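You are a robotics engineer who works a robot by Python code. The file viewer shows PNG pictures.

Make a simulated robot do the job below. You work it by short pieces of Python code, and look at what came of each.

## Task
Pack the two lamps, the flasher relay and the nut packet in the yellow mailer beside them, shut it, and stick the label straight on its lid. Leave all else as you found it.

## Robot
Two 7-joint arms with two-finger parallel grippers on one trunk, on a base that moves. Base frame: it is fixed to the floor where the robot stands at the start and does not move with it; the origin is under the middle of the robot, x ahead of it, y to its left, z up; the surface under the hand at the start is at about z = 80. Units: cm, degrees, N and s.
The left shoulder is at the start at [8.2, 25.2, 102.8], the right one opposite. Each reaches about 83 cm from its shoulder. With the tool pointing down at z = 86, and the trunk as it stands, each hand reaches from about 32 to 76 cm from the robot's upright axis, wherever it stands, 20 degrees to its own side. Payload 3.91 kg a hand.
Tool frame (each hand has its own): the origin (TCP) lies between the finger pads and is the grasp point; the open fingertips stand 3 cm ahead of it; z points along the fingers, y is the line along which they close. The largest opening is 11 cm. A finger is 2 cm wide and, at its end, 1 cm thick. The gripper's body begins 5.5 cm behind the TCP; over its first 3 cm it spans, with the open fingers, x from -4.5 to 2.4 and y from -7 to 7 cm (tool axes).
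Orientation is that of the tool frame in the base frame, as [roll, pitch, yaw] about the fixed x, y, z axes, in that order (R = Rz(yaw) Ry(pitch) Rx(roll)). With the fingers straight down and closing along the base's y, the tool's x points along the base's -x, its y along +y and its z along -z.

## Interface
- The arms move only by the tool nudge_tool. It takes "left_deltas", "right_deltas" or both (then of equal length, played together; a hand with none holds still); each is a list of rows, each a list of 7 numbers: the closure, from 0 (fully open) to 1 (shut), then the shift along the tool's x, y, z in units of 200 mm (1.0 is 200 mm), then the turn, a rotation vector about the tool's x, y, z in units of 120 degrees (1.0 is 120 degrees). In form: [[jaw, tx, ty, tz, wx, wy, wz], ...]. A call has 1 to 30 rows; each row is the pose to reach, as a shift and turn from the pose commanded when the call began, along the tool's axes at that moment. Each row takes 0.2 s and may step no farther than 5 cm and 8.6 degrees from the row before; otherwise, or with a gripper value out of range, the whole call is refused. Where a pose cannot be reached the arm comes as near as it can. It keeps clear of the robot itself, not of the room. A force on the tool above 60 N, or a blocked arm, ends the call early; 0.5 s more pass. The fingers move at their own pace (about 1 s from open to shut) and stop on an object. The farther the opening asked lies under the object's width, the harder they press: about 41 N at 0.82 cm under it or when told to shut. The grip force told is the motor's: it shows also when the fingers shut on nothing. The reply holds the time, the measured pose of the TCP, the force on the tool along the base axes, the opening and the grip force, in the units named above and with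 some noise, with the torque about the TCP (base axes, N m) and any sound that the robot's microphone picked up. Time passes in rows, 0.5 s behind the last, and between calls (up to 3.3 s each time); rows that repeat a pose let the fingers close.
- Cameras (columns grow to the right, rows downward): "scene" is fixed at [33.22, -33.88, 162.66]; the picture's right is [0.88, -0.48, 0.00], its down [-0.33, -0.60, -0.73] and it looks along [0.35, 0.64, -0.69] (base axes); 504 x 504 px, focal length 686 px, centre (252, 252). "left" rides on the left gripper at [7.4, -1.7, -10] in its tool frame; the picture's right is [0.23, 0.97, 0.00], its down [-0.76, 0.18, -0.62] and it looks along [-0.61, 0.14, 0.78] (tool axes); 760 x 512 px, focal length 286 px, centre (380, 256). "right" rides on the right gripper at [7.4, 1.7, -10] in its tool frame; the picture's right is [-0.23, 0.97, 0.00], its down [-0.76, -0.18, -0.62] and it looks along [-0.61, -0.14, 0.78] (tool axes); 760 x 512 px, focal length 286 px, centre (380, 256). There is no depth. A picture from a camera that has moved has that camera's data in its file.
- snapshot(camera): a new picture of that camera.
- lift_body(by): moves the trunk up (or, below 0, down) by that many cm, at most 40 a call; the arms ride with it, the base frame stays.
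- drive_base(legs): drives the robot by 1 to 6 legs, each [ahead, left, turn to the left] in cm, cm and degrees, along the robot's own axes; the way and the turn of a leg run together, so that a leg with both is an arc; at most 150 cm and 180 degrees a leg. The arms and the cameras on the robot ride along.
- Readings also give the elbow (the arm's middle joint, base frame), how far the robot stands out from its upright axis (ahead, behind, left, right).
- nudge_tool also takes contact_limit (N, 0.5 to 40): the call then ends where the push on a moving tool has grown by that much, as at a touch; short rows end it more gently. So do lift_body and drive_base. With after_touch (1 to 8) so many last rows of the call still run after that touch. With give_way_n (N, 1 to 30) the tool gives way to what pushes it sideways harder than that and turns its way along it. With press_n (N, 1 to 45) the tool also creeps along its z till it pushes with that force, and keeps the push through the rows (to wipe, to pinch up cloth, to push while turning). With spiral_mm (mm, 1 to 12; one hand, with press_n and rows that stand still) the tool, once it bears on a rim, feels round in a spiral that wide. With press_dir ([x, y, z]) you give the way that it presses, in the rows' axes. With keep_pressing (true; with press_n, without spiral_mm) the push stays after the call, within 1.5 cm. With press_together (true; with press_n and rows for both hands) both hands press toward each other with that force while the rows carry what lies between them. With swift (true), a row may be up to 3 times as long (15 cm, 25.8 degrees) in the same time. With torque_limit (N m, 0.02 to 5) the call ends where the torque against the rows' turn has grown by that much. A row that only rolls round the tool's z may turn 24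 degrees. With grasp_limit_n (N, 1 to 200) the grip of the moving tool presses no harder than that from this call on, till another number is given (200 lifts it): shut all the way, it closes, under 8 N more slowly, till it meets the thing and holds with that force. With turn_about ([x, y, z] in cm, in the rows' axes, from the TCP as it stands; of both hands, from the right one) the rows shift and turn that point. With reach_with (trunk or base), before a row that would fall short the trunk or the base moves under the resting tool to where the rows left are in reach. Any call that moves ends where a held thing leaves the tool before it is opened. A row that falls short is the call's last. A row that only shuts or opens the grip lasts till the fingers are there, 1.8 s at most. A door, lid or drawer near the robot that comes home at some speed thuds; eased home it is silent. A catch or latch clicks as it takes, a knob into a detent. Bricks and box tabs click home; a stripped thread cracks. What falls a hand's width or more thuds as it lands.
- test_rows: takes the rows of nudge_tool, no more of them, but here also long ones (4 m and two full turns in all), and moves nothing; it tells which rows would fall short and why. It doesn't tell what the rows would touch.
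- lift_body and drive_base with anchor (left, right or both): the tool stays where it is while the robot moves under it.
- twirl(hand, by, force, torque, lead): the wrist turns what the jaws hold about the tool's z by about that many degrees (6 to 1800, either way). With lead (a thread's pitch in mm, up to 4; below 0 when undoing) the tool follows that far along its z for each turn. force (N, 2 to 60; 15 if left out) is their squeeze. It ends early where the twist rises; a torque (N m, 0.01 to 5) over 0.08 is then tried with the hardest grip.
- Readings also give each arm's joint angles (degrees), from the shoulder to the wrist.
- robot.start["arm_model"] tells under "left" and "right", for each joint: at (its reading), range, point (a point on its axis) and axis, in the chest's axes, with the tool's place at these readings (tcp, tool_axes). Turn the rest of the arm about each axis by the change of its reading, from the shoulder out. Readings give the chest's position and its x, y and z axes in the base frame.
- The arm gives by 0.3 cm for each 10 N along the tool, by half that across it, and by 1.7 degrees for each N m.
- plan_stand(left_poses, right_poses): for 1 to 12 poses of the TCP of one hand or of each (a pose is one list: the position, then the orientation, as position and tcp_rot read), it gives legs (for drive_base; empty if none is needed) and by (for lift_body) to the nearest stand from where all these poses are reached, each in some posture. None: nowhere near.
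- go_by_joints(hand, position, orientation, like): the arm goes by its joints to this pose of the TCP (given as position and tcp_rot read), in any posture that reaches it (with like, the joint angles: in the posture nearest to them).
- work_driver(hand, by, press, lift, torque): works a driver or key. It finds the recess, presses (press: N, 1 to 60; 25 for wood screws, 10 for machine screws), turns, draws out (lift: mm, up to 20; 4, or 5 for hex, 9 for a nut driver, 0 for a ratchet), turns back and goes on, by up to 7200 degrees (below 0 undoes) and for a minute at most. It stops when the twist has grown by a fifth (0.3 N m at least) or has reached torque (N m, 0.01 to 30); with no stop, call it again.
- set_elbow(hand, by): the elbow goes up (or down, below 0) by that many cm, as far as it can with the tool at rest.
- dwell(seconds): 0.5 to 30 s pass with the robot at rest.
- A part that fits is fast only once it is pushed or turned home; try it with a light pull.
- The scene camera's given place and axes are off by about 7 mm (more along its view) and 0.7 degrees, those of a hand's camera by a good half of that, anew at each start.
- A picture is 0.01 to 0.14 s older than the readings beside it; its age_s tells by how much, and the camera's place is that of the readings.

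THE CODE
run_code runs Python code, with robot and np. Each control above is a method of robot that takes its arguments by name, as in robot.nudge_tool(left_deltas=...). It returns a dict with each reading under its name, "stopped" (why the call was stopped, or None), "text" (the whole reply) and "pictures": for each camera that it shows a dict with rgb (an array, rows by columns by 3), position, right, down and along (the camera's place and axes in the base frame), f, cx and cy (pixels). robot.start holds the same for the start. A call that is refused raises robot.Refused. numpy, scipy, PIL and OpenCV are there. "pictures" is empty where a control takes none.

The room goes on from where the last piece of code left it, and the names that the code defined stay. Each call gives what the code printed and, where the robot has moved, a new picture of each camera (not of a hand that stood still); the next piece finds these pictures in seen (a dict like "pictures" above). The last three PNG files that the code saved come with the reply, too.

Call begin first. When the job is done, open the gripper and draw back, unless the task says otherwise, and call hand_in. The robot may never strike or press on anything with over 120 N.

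Request:
begin()

```text
The code runs in /workdir/runs/start0.
t: 0.0
left_position: [39.17, 41.39, 98.36]
left_tcp_rot: [-180.0, 0.0, 180.0]
left_contact_force: [0.0, -0.1, 0.7]
left_wrist_torque: [0.01, 0.02, -0.01]
left_opening: 11.01
left_grip_force: 0.1
left_joint angles: [29.4, 111.0, 18.9, 118.7, 114.8, -91.3, 33.4]
left_elbow: [12.28, 55.9, 115.35]
right_position: [31.35, 0.84, 106.21]
right_tcp_rot: [178.4, -1.7, 176.4]
right_contact_force: [0.1, 0.4, -0.4]
right_wrist_torque: [-0.02, 0.01, 0.03]
right_opening: 10.98
right_grip_force: 0.0
right_joint angles: [144.3, 9.8, -66.9, 110.7, -59.9, 103.8, -67.0]
right_elbow: [39.01, -27.81, 115.39]
trunk travel left (down, up): [-28.9, 22.6]
robot x, y, heading: [0.06, -0.23, -0.1]
stands out: [46.5, 31.7, 63.8, 35.0]
chest position: [6.46, -0.07, 104.01]
chest axes: [[0.8271, 0.0, -0.5621], [0.0, 1.0, 0.0], [0.5621, 0.0, 0.8271]]
at 0 s; pictures: scene, right, left
```

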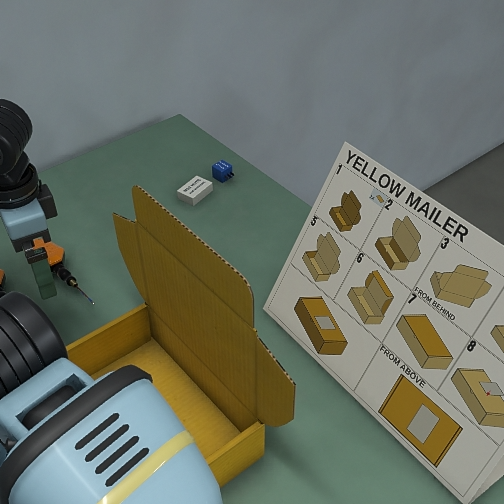

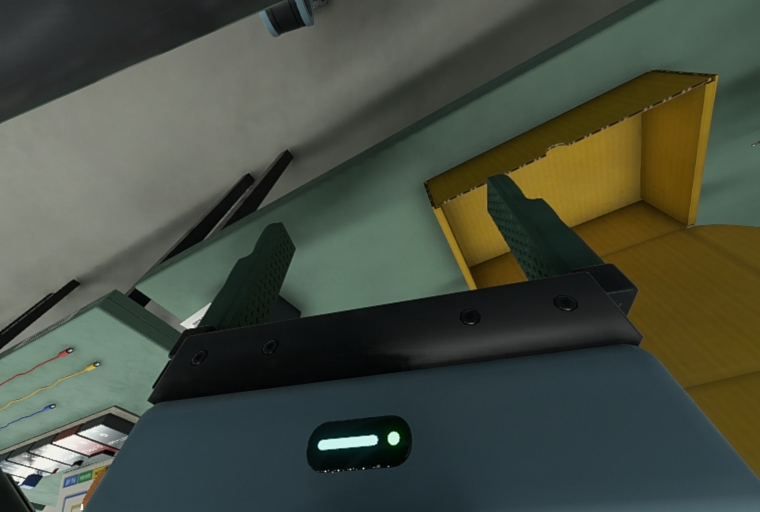

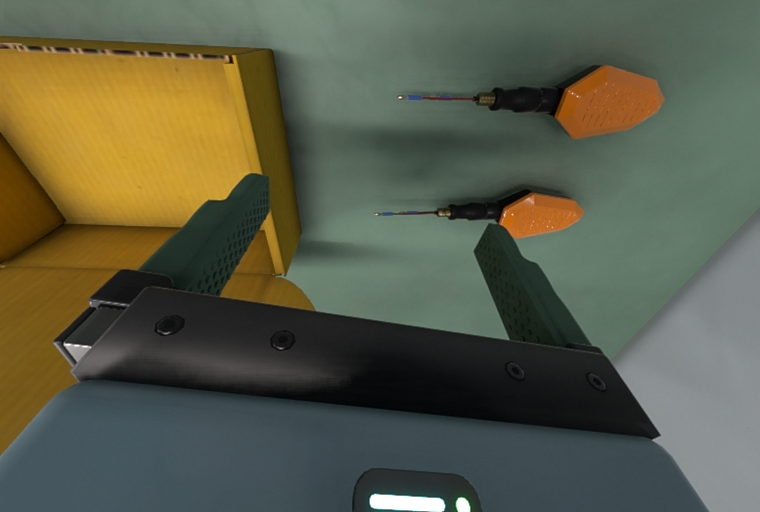

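```python
import numpy as np, cv2
from PIL import Image
print(robot.start.keys())
for k,v in robot.start.items():
    if k not in('pictures','text'): print(k, v)
for c,p in robot.start['pictures'].items():
    print(c,{k:v for k,v in p.items() if k!='rgb'})
im=robot.start['pictures']['scene']['rgb']
Image.fromarray(im).crop((250,130,504,504)).resize((1016,1496),Image.LANCZOS).save('card.png')
Image.fromarray(im).resize((1512,1512),Image.LANCZOS).save('scene.png')
```

```text
dict_keys(['stopped', 'text', 't', 'left_position', 'left_tcp_rot', 'left_contact_force', 'left_wrist_torque', 'left_opening', 'left_grip_force', 'left_joint angles', 'left_elbow', 'right_position', 'right_tcp_rot', 'right_contact_force', 'right_wrist_torque', 'right_opening', 'right_grip_force', 'right_joint angles', 'right_elbow', 'trunk travel left (down, up)', 'robot x, y, heading', 'stands out', 'chest position', 'chest axes', 'pictures', 'arm_model'])
stopped None
t 0.0
left_position [39.17, 41.39, 98.36]
left_tcp_rot [-180.0, 0.0, 180.0]
left_contact_force [0.0, -0.1, 0.7]
left_wrist_torque [0.01, 0.02, -0.01]
left_opening 11.01
left_grip_force 0.1
left_joint angles [29.4, 111.0, 18.9, 118.7, 114.8, -91.3, 33.4]
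left_elbow [12.28, 55.9, 115.35]
right_position [31.35, 0.84, 106.21]
right_tcp_rot [178.4, -1.7, 176.4]
right_contact_force [0.1, 0.4, -0.4]
right_wrist_torque [-0.02, 0.01, 0.03]
right_opening 10.98
right_grip_force 0.0
right_joint angles [144.3, 9.8, -66.9, 110.7, -59.9, 103.8, -67.0]
right_elbow [39.01, -27.81, 115.39]
trunk travel left (down, up) [-28.9, 22.6]
robot x, y, heading [0.06, -0.23, -0.1]
stands out [46.5, 31.7, 63.8, 35.0]
chest position [6.46, -0.07, 104.01]
chest axes [[0.8271, 0.0, -0.5621], [0.0, 1.0, 0.0], [0.5621, 0.0, 0.8271]]
arm_model {'left': {'at': [29.37, 110.97, 18.88, 118.71, 114.81, -91.31, 33.36], 'range': [[-66.0, 170.0], [-23.0, 147.0], [-147.0, 147.0], [2.0, 144.0], [-164.0, 164.0], [-115.0, 115.0], [-172.0, 172.0]], 'point': [[2.0, 18.2, 0.0], [2.0, 25.2, 0.0], [0.25, 34.52, 3.11], [-1.81, 55.93, 12.56], [5.36, 52.81, 19.23], [19.52, 41.32, 29.43], [22.61, 41.32, 24.88]], 'axis': [[0.0, -1.0, 0.0], [0.8715, 0.0, 0.4904], [0.1755, -0.9338, -0.3119], [0.7153, 0.3387, -0.6113], [-0.6776, 0.5501, -0.4881], [-0.4553, -0.835, -0.309], [-0.5619, 0.0002, 0.8272]], 'slides': [False, False, False, False, False, False, False], 'tcp': [30.19, 41.31, 13.71], 'tool_axes': [[-0.8272, 0.0004, -0.5619], [0.0005, 1.0, 0.0], [0.5619, -0.0002, -0.8272]]}, 'right': {'at': [144.31, 9.79, -66.87, 110.68, -59.89, 103.79, -66.96], 'range': [[-66.0, 170.0], [-23.0, 147.0], [-147.0, 147.0], [2.0, 144.0], [-164.0, 164.0], [-115.0, 115.0], [-172.0, 172.0]], 'point': [[2.0, -18.2, 0.0], [2.0, -25.2, 0.0], [7.74, -26.9, 7.99], [20.45, -28.14, 27.7], [17.73, -18.74, 30.83], [9.04, 0.23, 31.88], [11.99, 0.4, 27.24]], 'axis': [[0.0, -1.0, 0.0], [0.8122, 0.0, -0.5834], [0.5749, -0.1701, 0.8004], [-0.7859, -0.387, 0.4822], [-0.4161, 0.9079, 0.0506], [-0.7899, -0.3334, -0.5147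], [0.5366, 0.0304, -0.8433]], 'slides': [False, False, False, False, False, False, False], 'tcp': [19.23, 0.81, 15.86], 'tool_axes': [[-0.8431, 0.0621, -0.5342], [0.0361, 0.9976, 0.059], [0.5366, 0.0304, -0.8433]]}}
scene {'position': array([ 33.22, -33.88, 162.66]), 'right': array([ 0.8761, -0.4821,  0.    ]), 'down': array([-0.3312, -0.602 , -0.7266]), 'along': array([ 0.3503,  0.6366, -0.6871]), 'f': 685.5, 'cx': 252.0, 'cy': 252.0, 'age_s': 0.091}
right {'position': array([ 24.7 ,   2.67, 116.57]), 'right': array([0.2869, 0.9577, 0.0206]), 'down': array([ 0.768 , -0.2428,  0.5926]), 'along': array([ 0.5725, -0.1542, -0.8052]), 'f': 286.4, 'cx': 380.0, 'cy': 256.0, 'age_s': 0.077}
left {'position': array([ 31.97,  39.56, 108.29]), 'right': array([-0.2273,  0.9738, -0.    ]), 'down': array([0.7619, 0.1779, 0.6228]), 'along': array([ 0.6065,  0.1416, -0.7824]), 'f': 286.4, 'cx': 380.0, 'cy': 256.0, 'age_s': 0.089}
at 0 s; pictures: card.png, scene.png
```

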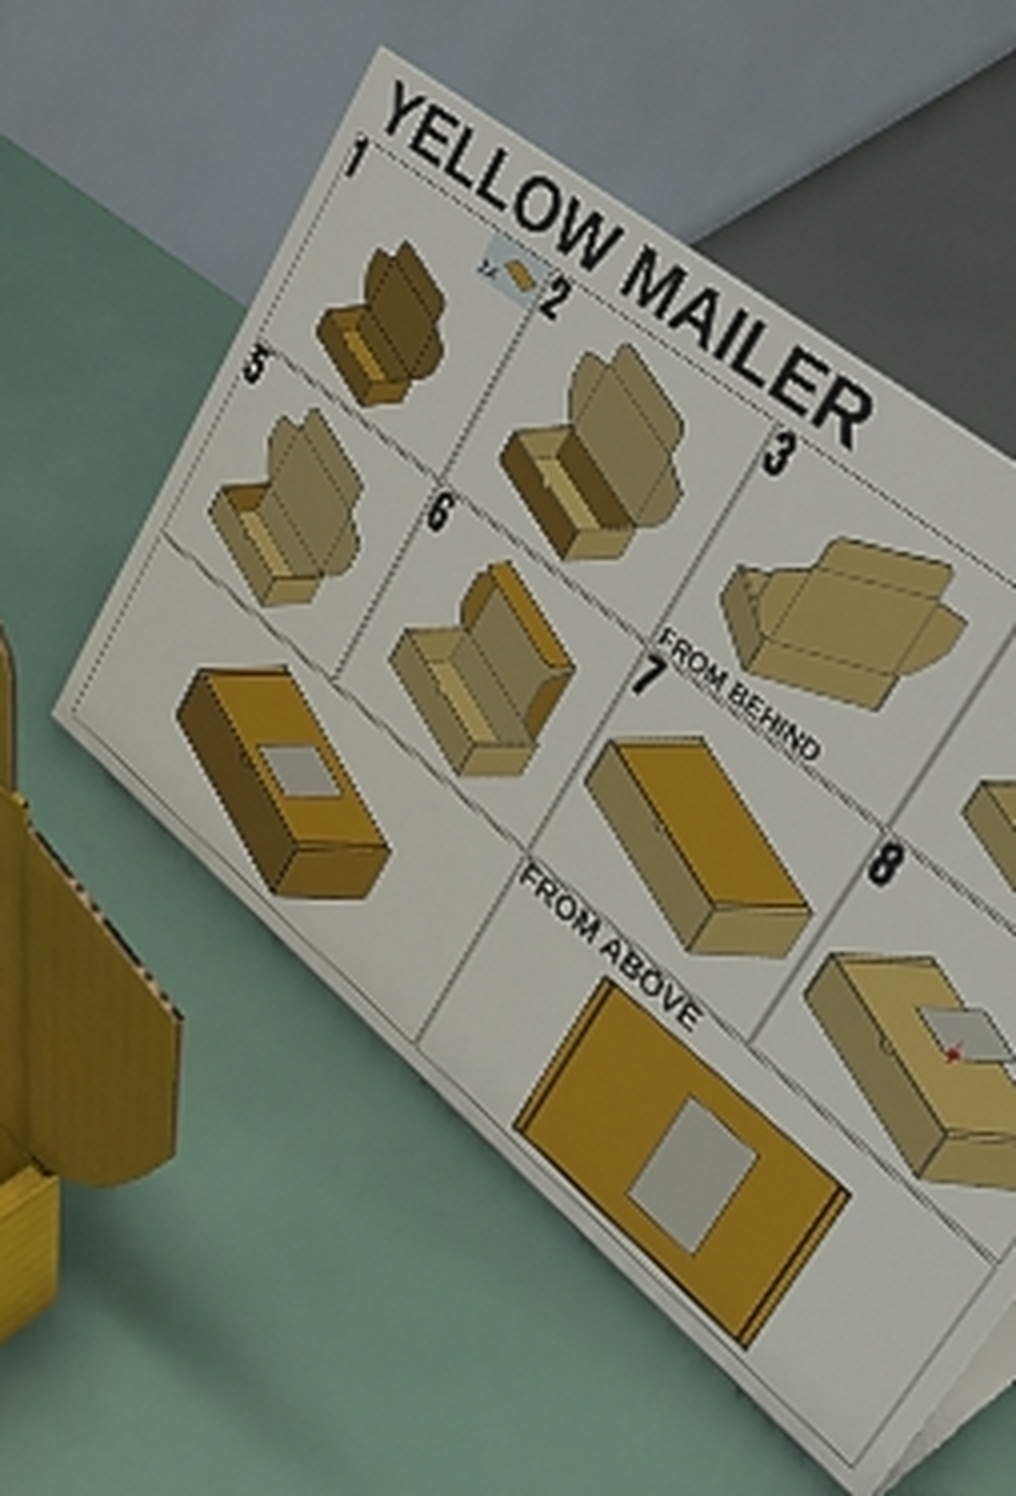

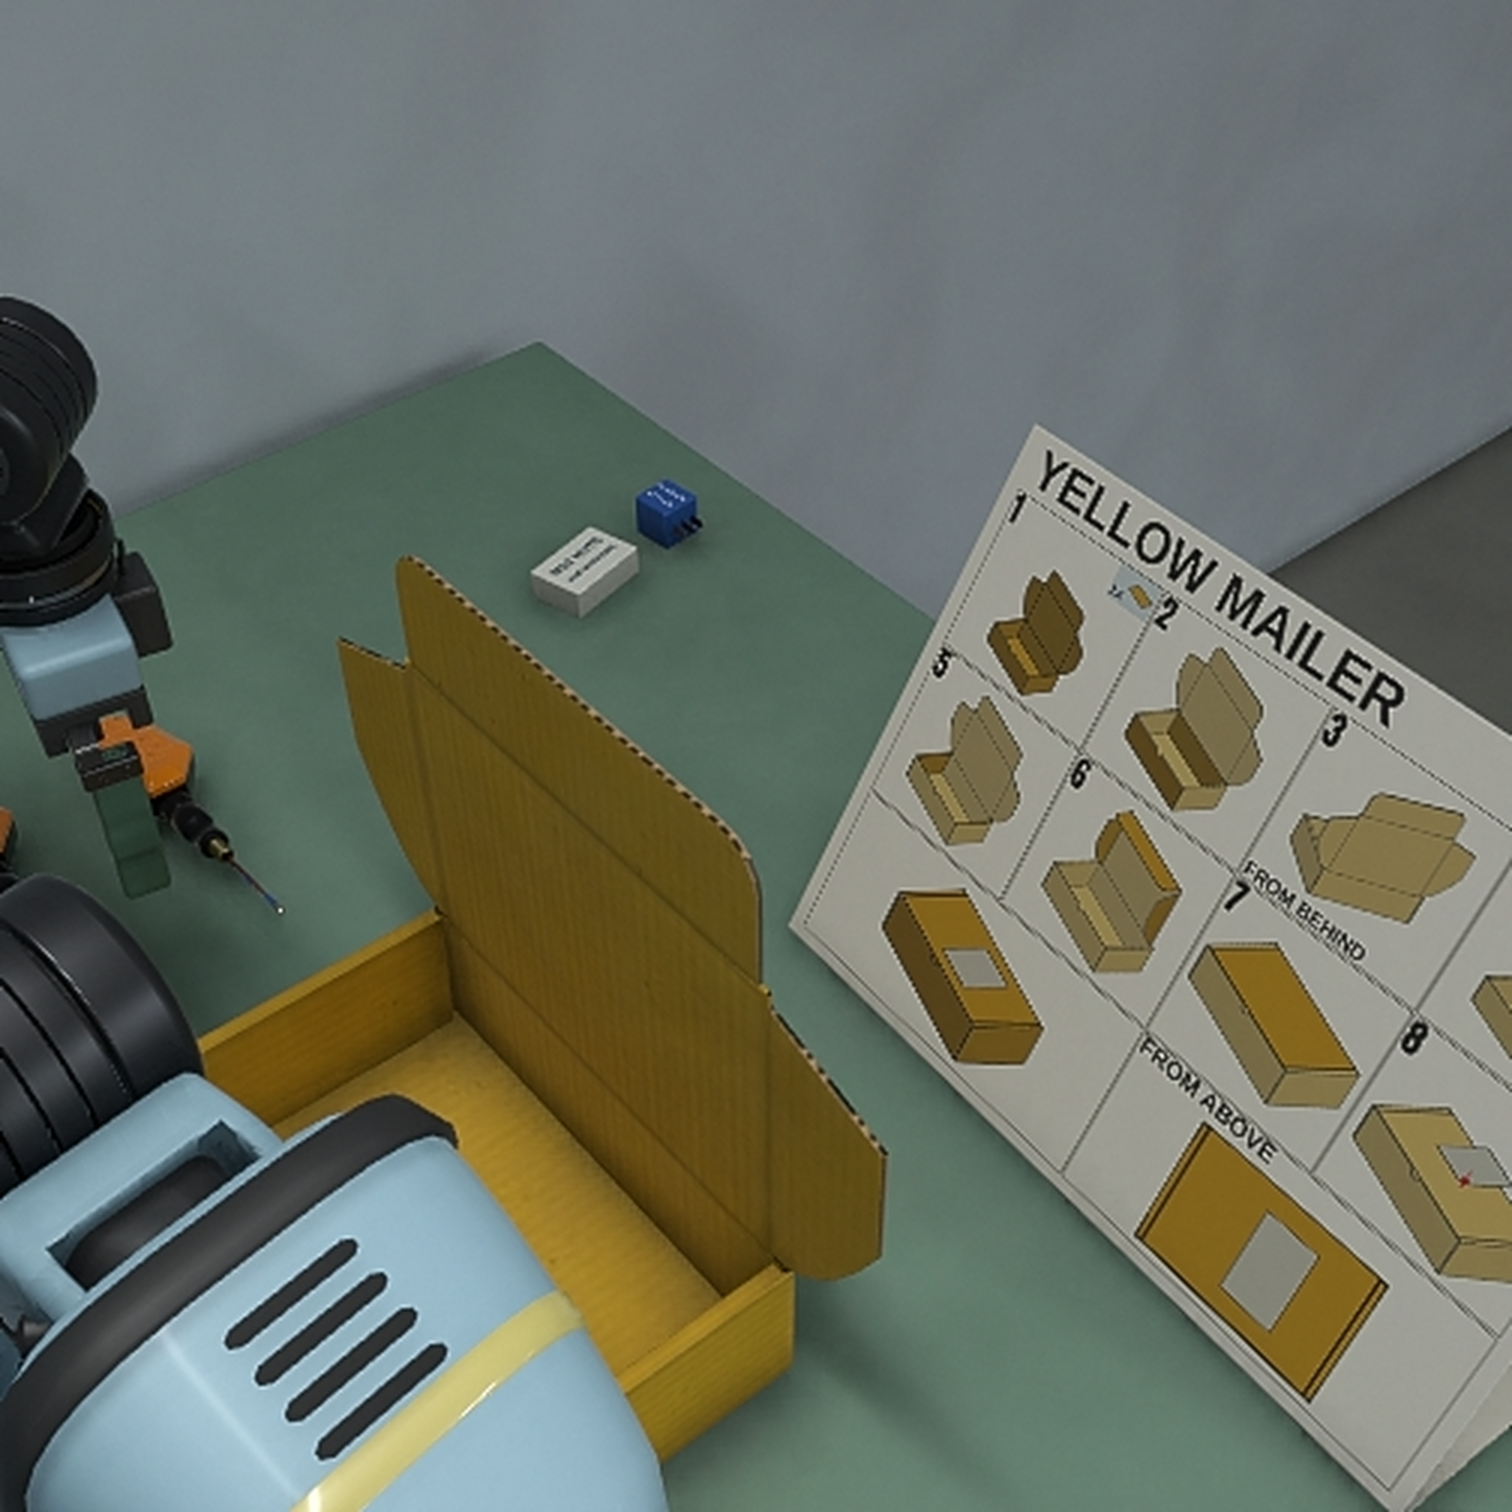

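```python
from scipy.spatial.transform import Rotation as Rot, Slerp
import copy, pickle
np.set_printoptions(precision=2, suppress=True, linewidth=160)
S={'last':robot.start}
def ray(p,u,v):
    d=p['along']+p['right']*(u-p['cx'])/p['f']+p['down']*(v-p['cy'])/p['f']
    return np.array(p['position'],float), d/np.linalg.norm(d)
def onz(p,u,v,z=80.):
    o,d=ray(p,u,v); return o+d*(z-o[2])/d[2]
def proj(p,X):
    X=np.array(X,float)-p['position']
    z=X@p['along']
    return np.stack([p['cx']+p['f']*(X@p['right'])/z, p['cy']+p['f']*(X@p['down'])/z],-1)
def tri(*obs):
    A=np.zeros((3,3));b=np.zeros(3);rs=[]
    for p,u,v in obs:
        o,d=ray(p,u,v);M=np.eye(3)-np.outer(d,d);A+=M;b+=M@o;rs.append((o,M))
    X=np.linalg.solve(A,b)
    return X,[round(float(np.linalg.norm(M@(X-o))),2) for o,M in rs]
P0=robot.start['pictures']
sc=P0['scene'];L=P0['left'];R=P0['right']
for n,(u,v) in dict(table_corner=(180,114),relay=(222,177),nuts=(195,196),wire2=(93.5,303.5),boxBLin=(152,338),boxBRout=(264,454),card_bl=(263,309),card_br=(466,502)).items():
    print(n,onz(sc,u,v))
print('wire tip',tri((sc,93.5,303.5),(L,376,214)))
print('box back left top',tri((sc,146,303),(L,284,276),(R,693,226)))
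print('box front left top',tri((L,235,55),(R,716,76)))
print('box inner back left bottom',tri((sc,152,338),(L,65,223),(R,642,200)))
for n,(u,v) in dict(l1tip=(664,98),l1neck=(558,102),l1nut=(485,99),l1wire=(399,97),l2tip=(584,212),l2neck=(501,212),l2wire=(376,214)).items():
    print(n,onz(L,u,v,81))
for n,(u,v) in dict(fr=(440,207),fl=(716,76),bl=(693,226)).items():
    print(n,onz(R,u,v,87))
print(onz(R,424,183),onz(R,655,70),onz(R,300,315),onz(R,135,285),onz(R,640,5))
```

```text
table_corner [82.89 89.68 80.  ]
relay [80.59 64.56 80.  ]
nuts [73.32 61.7  80.  ]
wire2 [46.91 44.45 80.  ]
boxBLin [52.44 33.18 80.  ]
boxBRout [57.8   7.46 80.  ]
card_bl [70.47 30.12 80.  ]
card_br [ 76.89 -10.74  80.  ]
wire tip (array([46.69, 42.54, 82.16]), [0.16, 0.16])
box back left top (array([52.81, 34.53, 87.05]), [0.35, 0.25, 0.15])
box front left top (array([35.39, 31.27, 87.16]), [0.18, 0.18])
box inner back left bottom (array([46.44, 23.12, 92.26]), [3.08, 1.09, 2.95])
l1tip [31.02 64.02 81.  ]
l1neck [33.33 55.46 81.  ]
l1nut [34.53 49.3  81.  ]
l1wire [36.04 42.16 81.  ]
l2tip [42.15 64.67 81.  ]
l2neck [44.2 55.9 81. ]
l2wire [47.52 42.74 81.  ]
fr [41.13  5.55 87.  ]
fl [35.63 31.43 87.  ]
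bl [52.9 34.8 87. ]
[40.85  4.77 80.  ] [35.61 31.51 80.  ] [ 59.24 -22.37  80.  ] [ 44.11 -45.18  80.  ] [29.18 28.66 80.  ]
at 0 s; pictures: none, as the robot has not moved
```

```python
def upd(r):
    S['last']=r
    return r
def pose(h):
    r=S['last']
    return np.array(r[h+'_position'],float), Rot.from_euler('xyz',r[h+'_tcp_rot'],degrees=True)
JAW={'left':0.0,'right':0.0}
def jw(opening): return float(np.clip(1-opening/11.0,0,1))
def ori(z,x):
    z=np.array(z,float);z/=np.linalg.norm(z);x=np.array(x,float);x=x-z*(x@z);x/=np.linalg.norm(x)
    return Rot.from_matrix(np.stack([x,np.cross(z,x),z],1))
def down(yaw=0,tilt=0,side=0):
    # yaw about base z; tilt>0: fingers point forward (away from camera side); side>0: fingers point to the left
    return Rot.from_euler('z',yaw,degrees=True)*Rot.from_euler('x',side,degrees=True)*Rot.from_euler('y',-tilt,degrees=True)*Rot.from_euler('xyz',[180,0,180],degrees=True)
def interp(p0,R0,wps,step=3.5,ang=7.0):
    out=[];p,Rr=p0,R0
    for w in wps:
        q=np.array(w[0],float) if w[0] is not None else p
        Q=w[1] if len(w)>1 and w[1] is not None else Rr
        rv=(Rr.inv()*Q).as_rotvec()
        n=max(1,int(np.ceil(max(np.linalg.norm(q-p)/step,np.degrees(np.linalg.norm(rv))/ang))))
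        for i in range(1,n+1):
            out.append((p+(q-p)*i/n,Rr*Rot.from_rotvec(rv*i/n)))
        p,Rr=q,Q
    return out
def torows(p0,R0,path,jaw):
    return [[float(jaw)]+list(map(float,R0.inv().apply(p-p0)/20))+list(map(float,np.degrees((R0.inv()*Q).as_rotvec())/120)) for p,Q in path]
def brief(r,hs=('left','right')):
    for h in hs:
        print(f" {h}: pos",r[h+'_position'],'rot',r[h+'_tcp_rot'],'F',r[h+'_contact_force'],'T',r[h+'_wrist_torque'],'open',r[h+'_opening'],'grip',r[h+'_grip_force'])
    ex={k:v for k,v in r.items() if not k.startswith(('left_','right_')) and k not in('text','pictures','trunk travel left (down, up)','robot x, y, heading','stands out','chest position','chest axes','arm_model')}
    print(' ',ex)
def move(h,*wps,jaw=None,step=3.5,ang=7.0,hold=0,quiet=False,**kw):
    if jaw is not None: JAW[h]=jaw
    p0,R0=pose(h)
    path=interp(p0,R0,wps,step,ang)
    path+= [path[-1]]*hold
    while path:
        ch,path=path[:30],path[30:]
        r=upd(robot.nudge_tool(**{h+'_deltas':torows(p0,R0,ch,JAW[h])},**kw))
        if r['stopped']: break
        p0,R0=ch[-1]
    if not quiet or r['stopped']: brief(r,(h,))
    return r
def test(h,*wps,start=None):
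    p0,R0=pose(h)
    path=[(np.array(w[0],float),w[1]) for w in wps]
    r=robot.test_rows(**{h+'_deltas':torows(p0,R0,path,JAW[h])})
    print(r['text']); return r
def grip(h,jaw,n=1,**kw):
    JAW[h]=jaw
    r=upd(robot.nudge_tool(**{h+'_deltas':[[jaw,0,0,0,0,0,0]]*n},**kw)); brief(r,(h,)); return r
PIC={}
def snap(c,name=None):
    r=robot.snapshot(camera=c); p=r['pictures'][c]
    if name: PIC[name]=p
    return p
def zoom(p,box=None,s=3,name='z.png',grid=0,pts=None,gamma=1.0):
    im=p['rgb']
    if gamma!=1.0: im=(255*(im/255.)**gamma).astype(np.uint8)
    if box is None: box=(0,0,im.shape[1],im.shape[0])
    a=np.array(Image.fromarray(im).crop(box).resize((int((box[2]-box[0])*s),int((box[3]-box[1])*s)),Image.BICUBIC))
    if grid:
        for u in range(-(-box[0]//grid)*grid,box[2],grid):
            x=int((u-box[0])*s);cv2.line(a,(x,0),(x,8),(255,255,255),1);cv2.putText(a,str(u),(x+2,20),0,0.4,(255,255,255),1)
            for v in range(-(-box[1]//grid)*grid,box[3],grid):
                y=int((v-box[1])*s);cv2.circle(a,(x,y),1,(255,0,255),-1)
        for v in range(-(-box[1]//grid)*grid,box[3],grid):
            y=int((v-box[1])*s);cv2.line(a,(0,y),(8,y),(255,255,255),1);cv2.putText(a,str(v),(10,y+4),0,0.4,(255,255,255),1)
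    if pts is not None:
        for X in pts:
            u,v=proj(p,X);cv2.circle(a,(int((u-box[0])*s),int((v-box[1])*s)),3,(255,0,0),-1)
    Image.fromarray(a).save(name)
test('right',([45,-28,110],down(0)))
r=move('right',([40,-28,110],down(0)))
print(r['text'])
```

```text
every row is in reach
 right: pos [32.76, -3.63, 106.84] rot [178.5, -1.5, 176.9] F [-0.2, 0.4, -0.1] T [-0.03, -0.02, -0.02] open 10.98 grip 0.0
  {'stopped': None, 't': 1.2, 'right hand out of reach, approached as far as the arm can': "row 2 (row 2: the arm would meet the robot's body; short by 2.1 cm and 0.0 degrees)", "right joints allow a turn about the tool's z of": [30.0, -100.0]}
t: 1.2
left_position: [39.16, 41.44, 98.34]
left_tcp_rot: [-179.9, 0.0, 180.0]
left_contact_force: [-0.3, 0.3, 0.9]
left_wrist_torque: [0.01, -0.02, 0.02]
left_opening: 11.01
left_grip_force: 0.1
left_joint angles: [29.5, 111.0, 18.9, 118.7, 114.9, -91.4, 33.3]
left_elbow: [11.9, 55.82, 115.27]
right_position: [32.76, -3.63, 106.84]
right_tcp_rot: [178.5, -1.5, 176.9]
right_contact_force: [-0.2, 0.4, -0.1]
right_wrist_torque: [-0.03, -0.02, -0.02]
right_opening: 10.98
right_grip_force: 0.0
right_joint angles: [138.1, 14.6, -59.4, 113.9, -60.8, 111.9, -67.4]
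right_elbow: [39.75, -31.28, 112.37]
right hand out of reach, approached as far as the arm can: row 2 (row 2: the arm would meet the robot's body; short by 2.1 cm and 0.0 degrees)
right joints allow a turn about the tool's z of: [30.0, -100.0]
trunk travel left (down, up): [-28.9, 22.6]
robot x, y, heading: [0.06, -0.22, -0.1]
stands out: [47.0, 31.7, 63.8, 37.9]
chest position: [6.59, -0.01, 103.87]
chest axes: [[0.8267, -0.0002, -0.5627], [-0.0001, 1.0, -0.0004], [0.5627, 0.0004, 0.8267]]
at 1 s; pictures: scene, right
```

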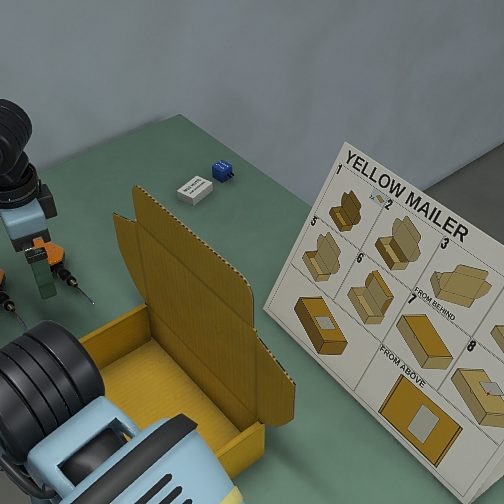

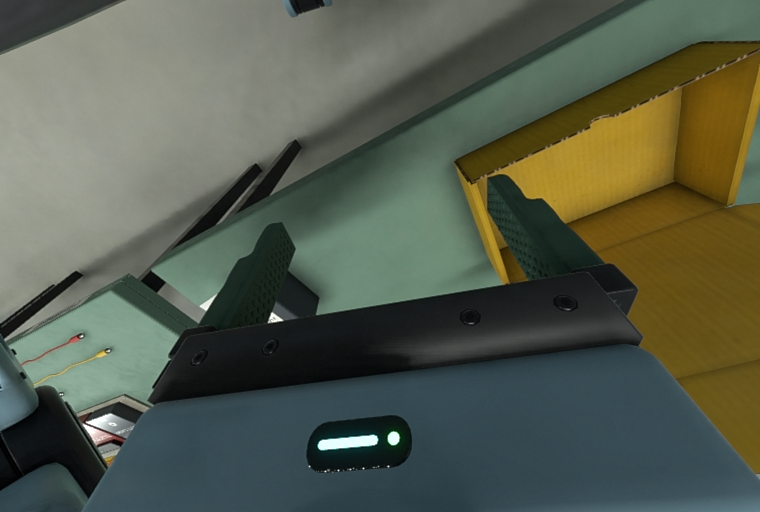

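```python
AM=robot.start['arm_model']
def fk(h,q,chest=None):
    m=AM[h];Rt=np.eye(3);t=np.zeros(3);pts=[];axs=[]
    for i in range(7):
        a=np.array(m['axis'][i]);p=np.array(m['point'][i])
        pts.append(Rt@p+t);axs.append(Rt@a)
        Ri=Rot.from_rotvec(a/np.linalg.norm(a)*np.radians(q[i]-m['at'][i])).as_matrix()
        t=Rt@(p-Ri@p)+t;Rt=Rt@Ri
    tcp=Rt@np.array(m['tcp'])+t
    TA=Rt@np.array(m['tool_axes']).T
    r=chest or S['last']
    C=np.array(r['chest axes']).T;c=np.array(r['chest position'])
    return C@tcp+c, C@TA, np.array(pts)@C.T+c, np.array(axs)@C.T
for h in('left','right'):
    t,A,pts,ax=fk(h,S['last'][h+'_joint angles']);print(t,Rot.from_matrix(A).as_euler('xyz',degrees=True));print(pts)
from scipy.optimize import least_squares
def ik(h,p,Rr,q0,w=0.01):
    lo,hi=np.array(AM[h]['range']).T
    def f(q):
        t,A,_,_=fk(h,q)
        return np.r_[t-p,np.degrees((Rr.inv()*Rot.from_matrix(A)).as_rotvec())*0.5,w*(q-q0)]
    s=least_squares(f,np.clip(q0,lo+3,hi-3),bounds=(lo+2,hi-2))
    return s.x,np.linalg.norm(s.fun[:6])
for q0 in ([29.4,111,-18.9,118.7,-114.8,-91.3,-33.4],[29.4,111,-18.9,118.7,65,91.3,147],[138.1, 14.6, -59.4, 113.9, -60.8, 111.9, -67.4]):
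    q,e=ik('right',np.array([48,-25,106.]),down(0),np.array(q0,float));print(q,e,fk('right',q)[2][3])
test('right',([45,-6,108],down(0)),([50,-15,108],down(0)),([50,-25,108],down(0)))
```

```text
[39.23 41.29 98.29] [-179.96   -0.03  179.92]
[[  8.24  18.19 102.74]
 [  8.24  25.19 102.73]
 [  8.54  34.51 106.29]
 [ 12.13  55.92 115.28]
 [ 21.81  52.8  116.78]
 [ 39.25  41.31 117.29]
 [ 39.25  41.31 111.79]]
[ 32.78  -3.7  106.87] [178.48  -1.55 176.9 ]
[[  8.25 -18.21 102.75]
 [  8.25 -25.21 102.75]
 [ 17.63 -27.73 105.07]
 [ 39.78 -31.09 112.11]
 [ 39.52 -22.29 117.4 ]
 [ 33.26  -4.24 125.85]
 [ 33.12  -4.08 120.35]]
[  24.69  145.     -5.59  122.46 -162.    -31.69  -31.26] 23.518407819967365 [ 15.69 -44.53 128.98]
[ 21.19 145.     8.48 100.73 -19.82  67.93 170.  ] 14.85225143161826 [ 17.36 -43.92 128.89]
[ 144.69   46.94  -78.11  100.61  -69.91  113.   -120.69] 0.02295203870262329 [ 31.33 -47.51 112.03]
every row is in reach
at 1 s; pictures: scene
```

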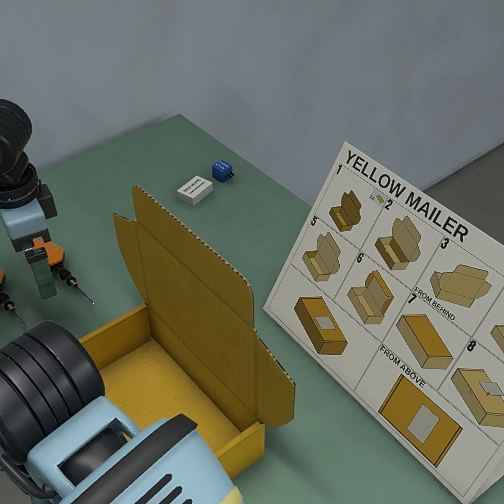

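```python
r=upd(robot.lift_body(by=14));print(r['text'])
test('right',([42,-6,118],down(0)),([46,-15,112],down(0)),([48,-25,110],down(0)))
```

```text
t: 3.5
left_position: [39.18, 41.21, 112.2]
left_tcp_rot: [-180.0, -0.1, 180.0]
left_contact_force: [-0.1, -1.5, 0.7]
left_wrist_torque: [-0.02, 0.01, -0.01]
left_opening: 11.01
left_grip_force: 0.1
left_joint angles: [13.8, 118.4, 18.0, 113.7, 118.2, -84.7, 29.4]
left_elbow: [11.01, 54.02, 133.03]
right_position: [32.78, -3.53, 120.73]
right_tcp_rot: [178.5, -1.5, 176.9]
right_contact_force: [0.2, 0.0, -0.2]
right_wrist_torque: [-0.01, 0.01, 0.01]
right_opening: 10.98
right_grip_force: 0.0
right_joint angles: [124.8, 13.8, -58.5, 110.1, -64.8, 115.2, -71.3]
right_elbow: [37.62, -30.69, 124.42]
the right forearm leant on something, up to 7 N
trunk travel left (down, up): [-42.9, 8.6]
robot x, y, heading: [0.07, -0.23, -0.1]
stands out: [44.5, 28.0, 62.0, 37.4]
chest position: [3.69, -0.04, 117.61]
chest axes: [[0.9159, -0.0001, -0.4014], [0.0, 1.0, -0.0001], [0.4014, 0.0001, 0.9159]]
every row is in reach
at 4 s; pictures: scene, right, left
```

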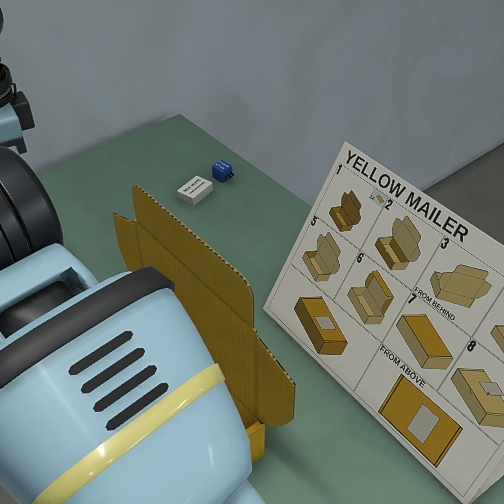

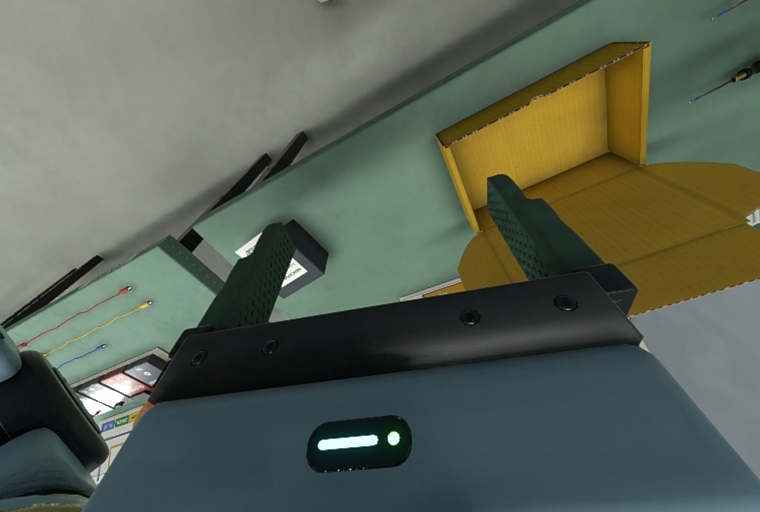

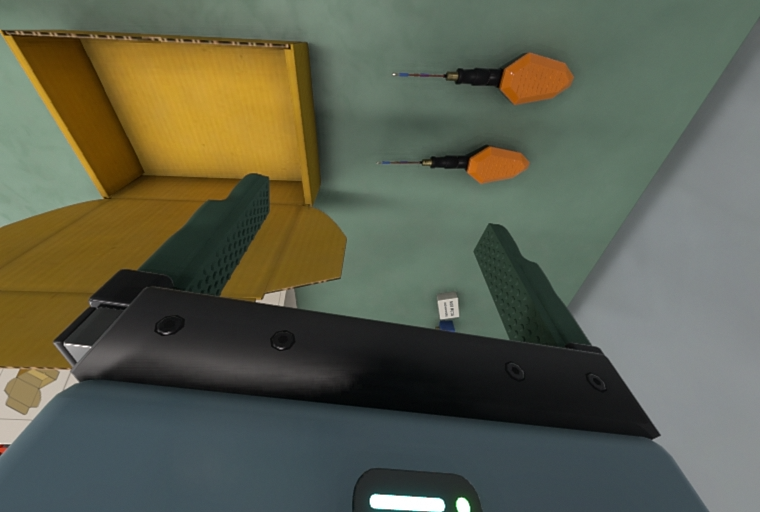

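```python
PIC['L1']=seen['left'];PIC['R1']=seen['right'];PIC['L0']=P0['left'];PIC['R0']=P0['right'];PIC['S0']=P0['scene']
_brief=brief
def brief(r,hs=('left','right')):
    _brief(r,hs)
    for h in hs: print('  q',r[h+'_joint angles'],'elbow',r[h+'_elbow'])
    for l in r['text'].split('\n'):
        if ':' not in l: print('  !!',l)
r=move('right',([40,-4,116],down(0,10)),([48,-12,110],down(0,10)),([52,-22,106],down(10,10)))
```

```text
right: pos [51.77, -22.07, 105.98] rot [180.0, 9.7, -169.8] F [0.1, 0.0, -0.4] T [-0.01, -0.03, 0.02] open 10.98 grip 0.0
  {'stopped': None, 't': 6.4, "right joints allow a turn about the tool's z of": [300.0, -40.0]}
  q [121.9, 46.4, -87.0, 104.7, -89.5, 90.7, -131.7] elbow [30.57, -47.16, 120.36]
at 6 s; pictures: scene, right
```

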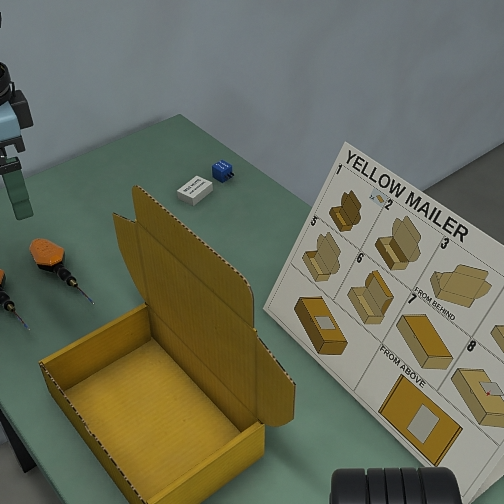

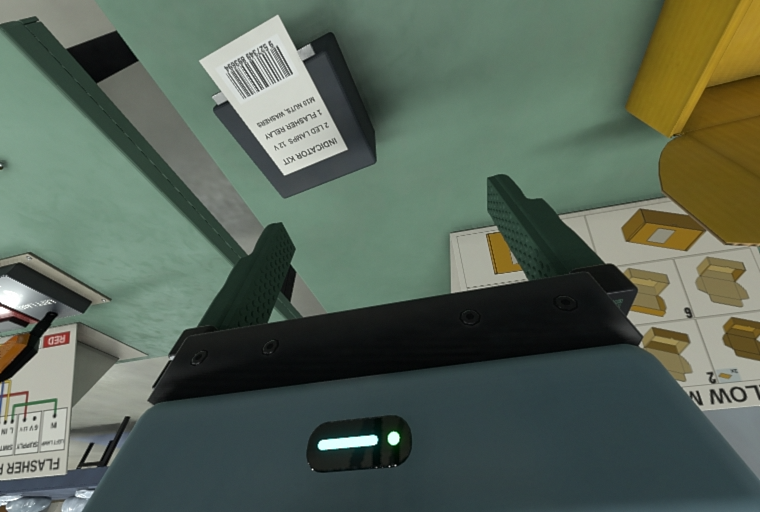

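```python
PIC['R2']=seen['right'];PIC['S2']=seen['scene']
zoom(PIC['R2'],(170,0,400,220),5,'lab.png',grid=20)
zoom(PIC['S2'],(0,160,320,504),4,'sc.png',grid=20)
Rv=down(25,45)
test('right',([56,-12,108],down(20,30)),([58,-2,108],Rv))
```

```text
every row is in reach
at 6 s; pictures: scene, lab.png, sc.png
```

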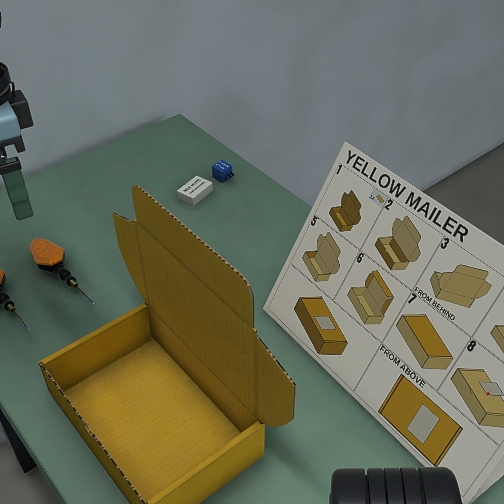

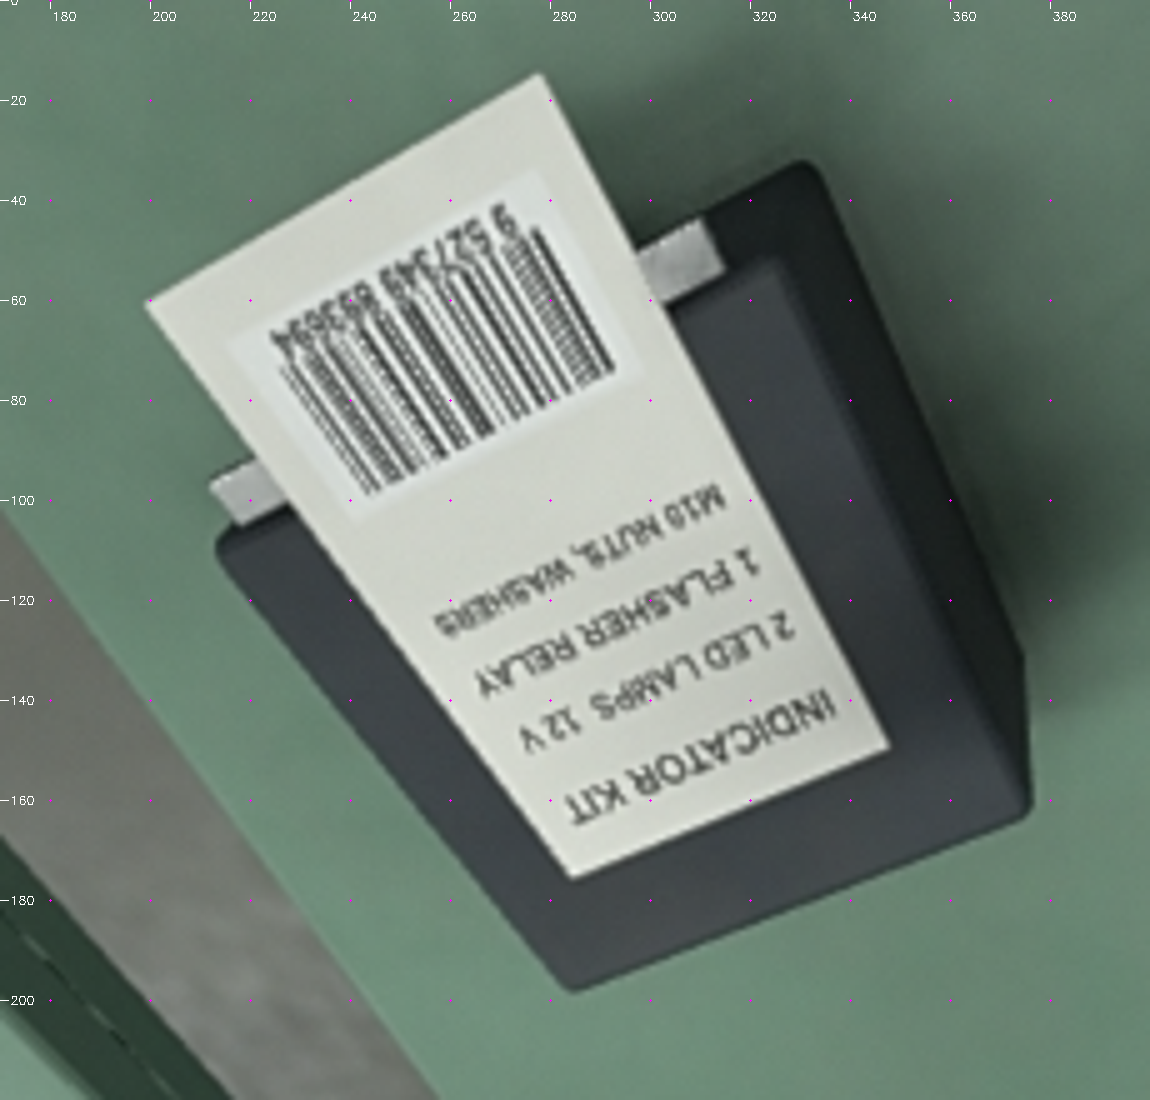

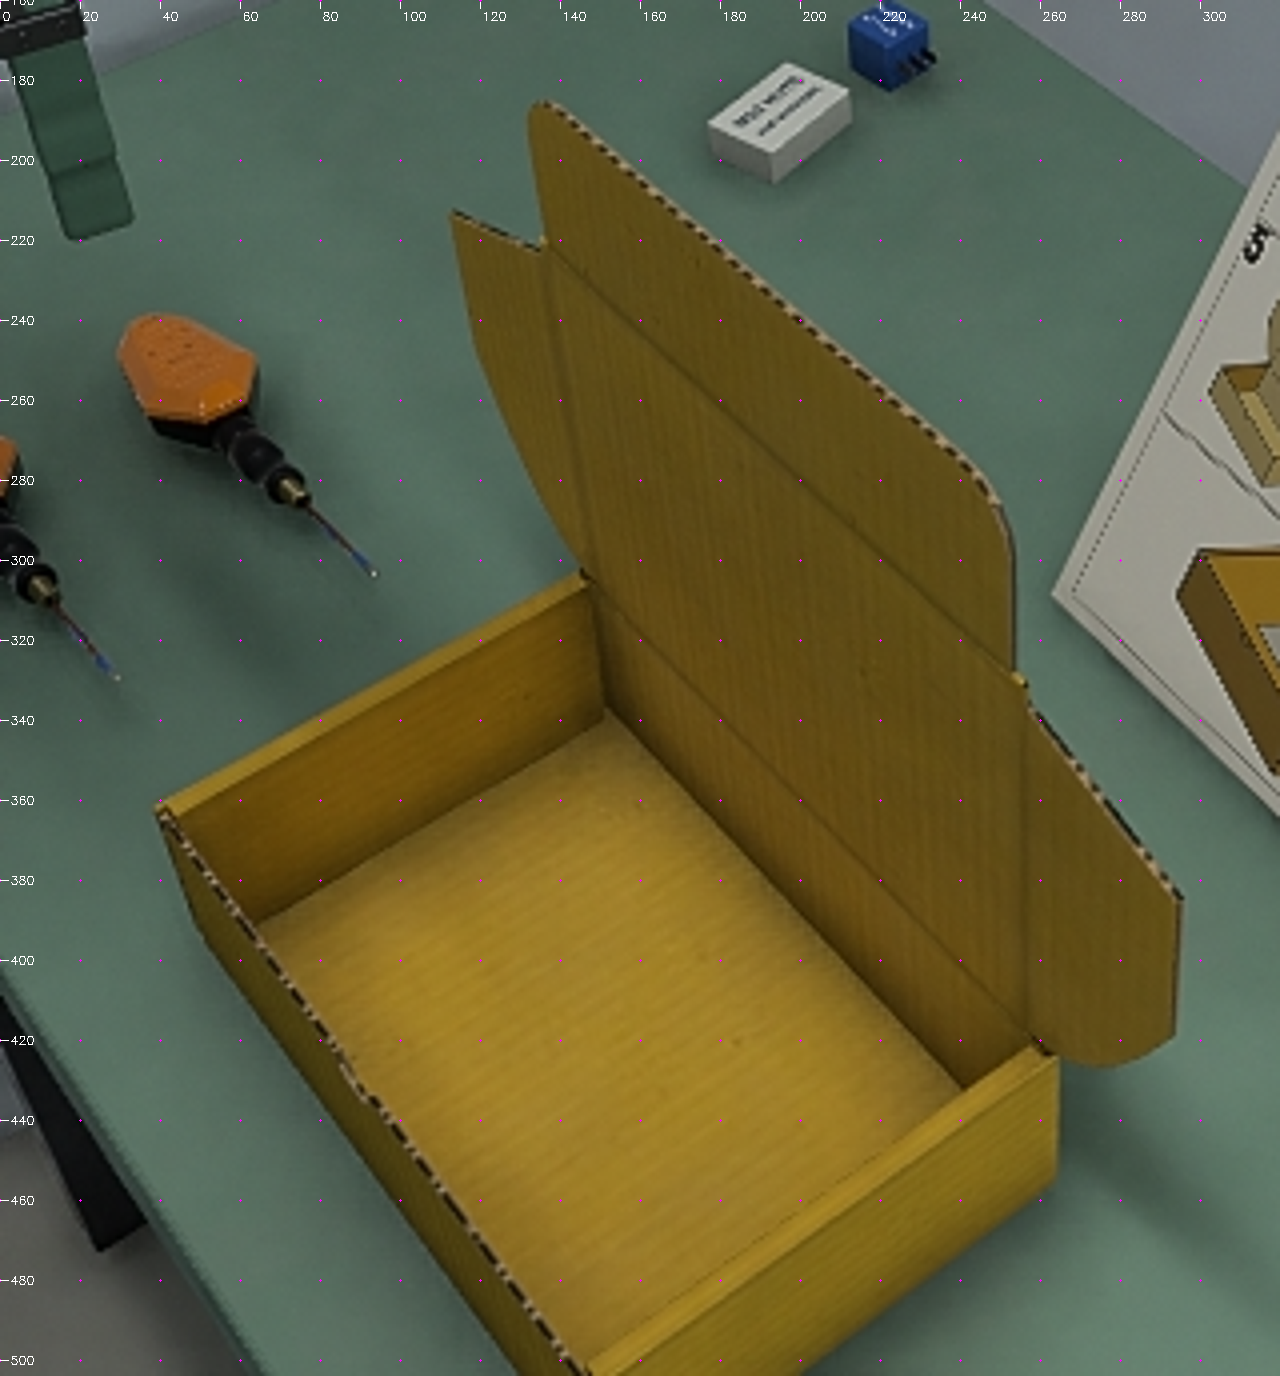

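```python
S2=PIC['S2'];L1=PIC['L1'];R1=PIC['R1'];R2=PIC['R2']
print('Lflap top outer',tri((S2,113,213),(L1,341,278)))
print('front-left top',tri((S2,39,362),(L1,305,42),(R1,650,42)))
print('back-left top',tri((S2,145,303),(L1,311,205),(R1,646,165)))
print('back-right top',tri((S2,263,423),(L1,105,198),(R1,476,233)))
print('front-right top',tri((L1,2,31),(R1,441,147)))
print('back-right bottom',tri((S2,264,455),(R2,627,108)))
print('Rflap top outer',tri((S2,295.5,384),(R2,728,243)))
print('Rflap low outer',tri((S2,294,418),(R2,667,197)))
print('label front L',tri((R2,278,14.5),(R1,262,232)),tri((R2,199,61),(R1,235,252)),tri((R2,348,149),(R1,306,270)))
r=move('right',([56,-16,108],down(20,30)),([62,-10,109],down(25,45)))
zoom(seen['right'],None,2,'z.png')
Image.open('z.png').rotate(180).save('z.png')
```

```text
Lflap top outer (array([ 51.77,  39.97, 100.88]), [0.27, 0.27])
front-left top (array([35.44, 32.19, 85.83]), [0.19, 0.57, 0.42])
back-left top (array([52.6 , 34.51, 87.14]), [0.32, 0.01, 0.31])
back-right top (array([57.64,  7.78, 87.37]), [0.14, 0.07, 0.17])
front-right top (array([40.6 ,  4.25, 87.32]), [0.12, 0.12])
back-right bottom (array([57.22,  6.57, 81.57]), [0.05, 0.05])
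Rflap top outer (array([ 58.61,   2.53, 101.24]), [0.02, 0.02])
Rflap low outer (array([58.23,  1.63, 96.15]), [0.07, 0.07])
label front L (array([ 46.16, -28.5 ,  87.55]), [0.06, 0.06]) (array([ 48.64, -35.6 ,  87.41]), [0.04, 0.04]) (array([ 56.57, -24.87,  87.53]), [0.16, 0.16])
 right: pos [62.0, -9.86, 108.78] rot [-179.6, 45.4, -154.9] F [-1.1, 0.2, -0.4] T [0.0, 0.06, -0.03] open 10.98 grip 0.0
  {'stopped': None, 't': 8.3, "right joints allow a turn about the tool's z of": [350.0, -40.0]}
  q [116.3, 35.2, -85.1, 100.3, -117.9, 62.5, -133.4] elbow [34.5, -41.87, 118.88]
at 8 s; pictures: scene, right, z.png
```

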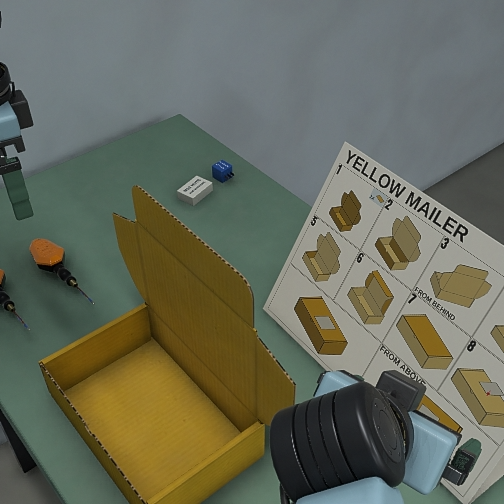

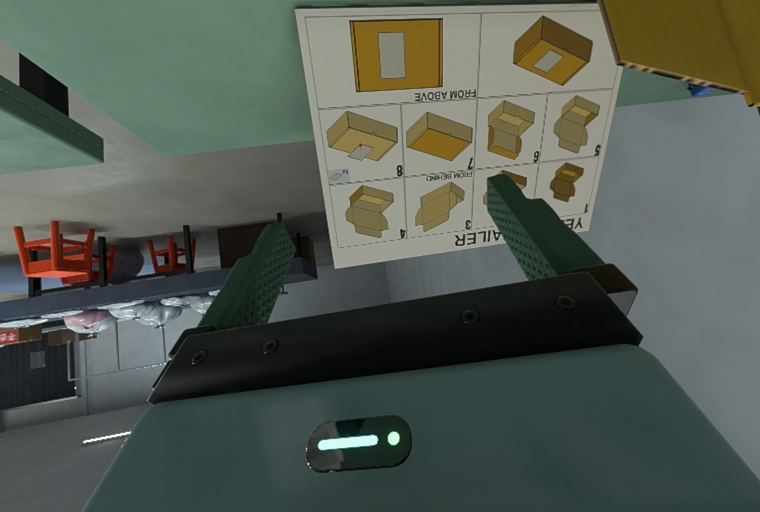

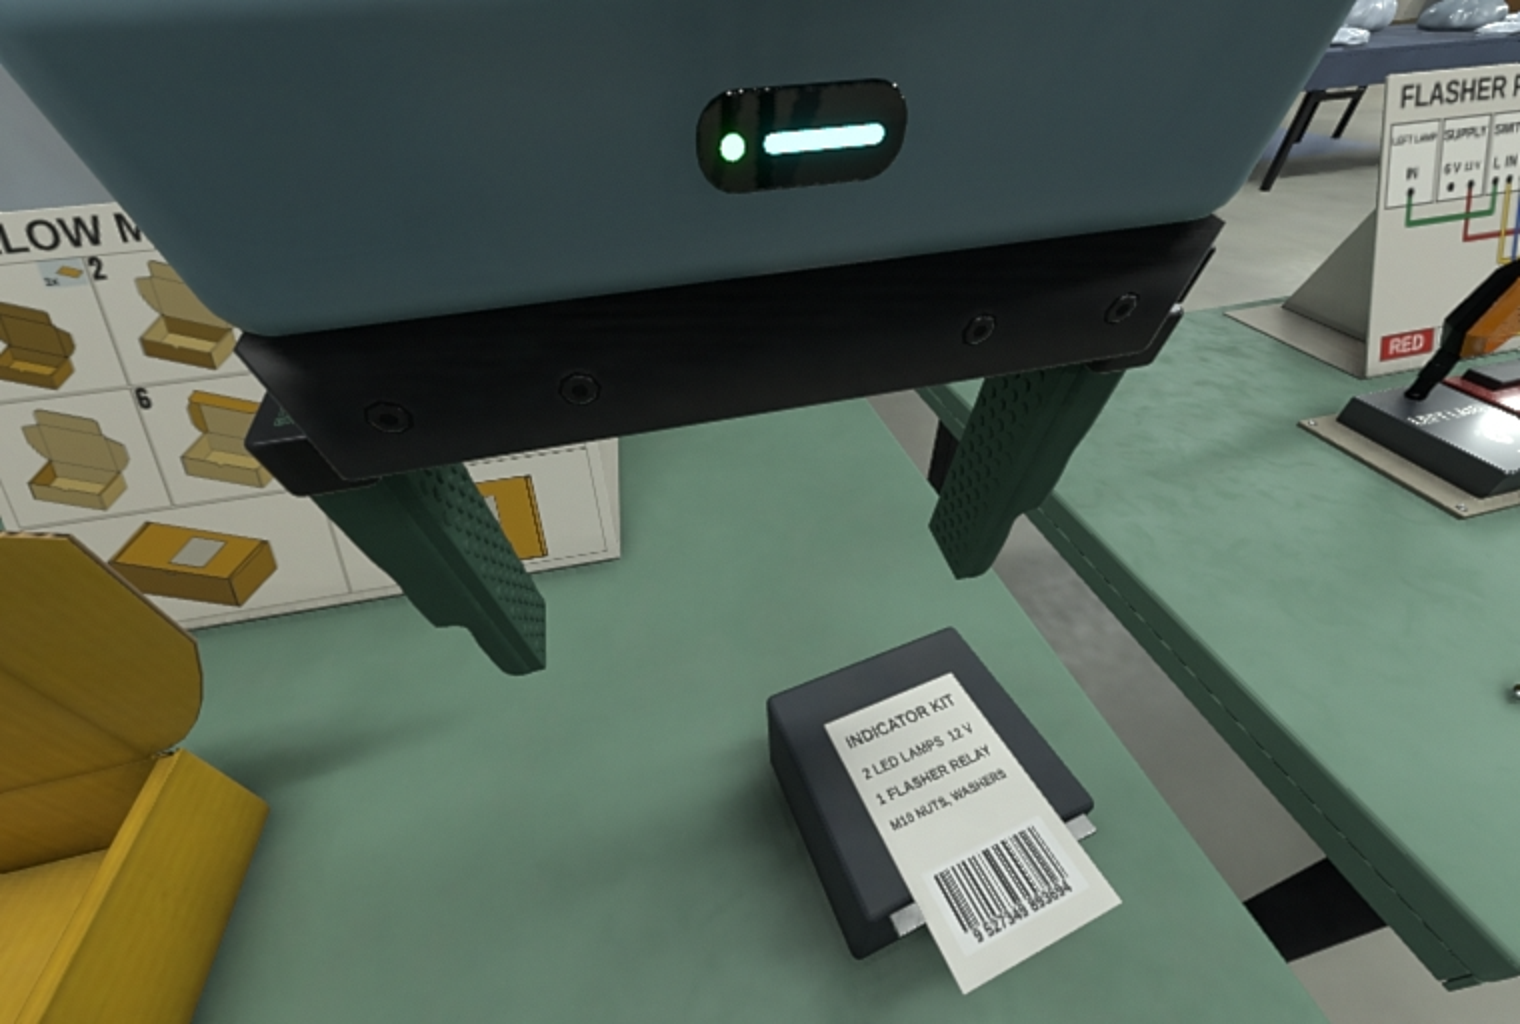

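```python
PIC['R3']=seen['right']
zoom(PIC['R3'],(285,0,635,275),4,'z.png')
Image.open('z.png').rotate(180).save('z.png')
```

```text
at 8 s; pictures: z.png
```

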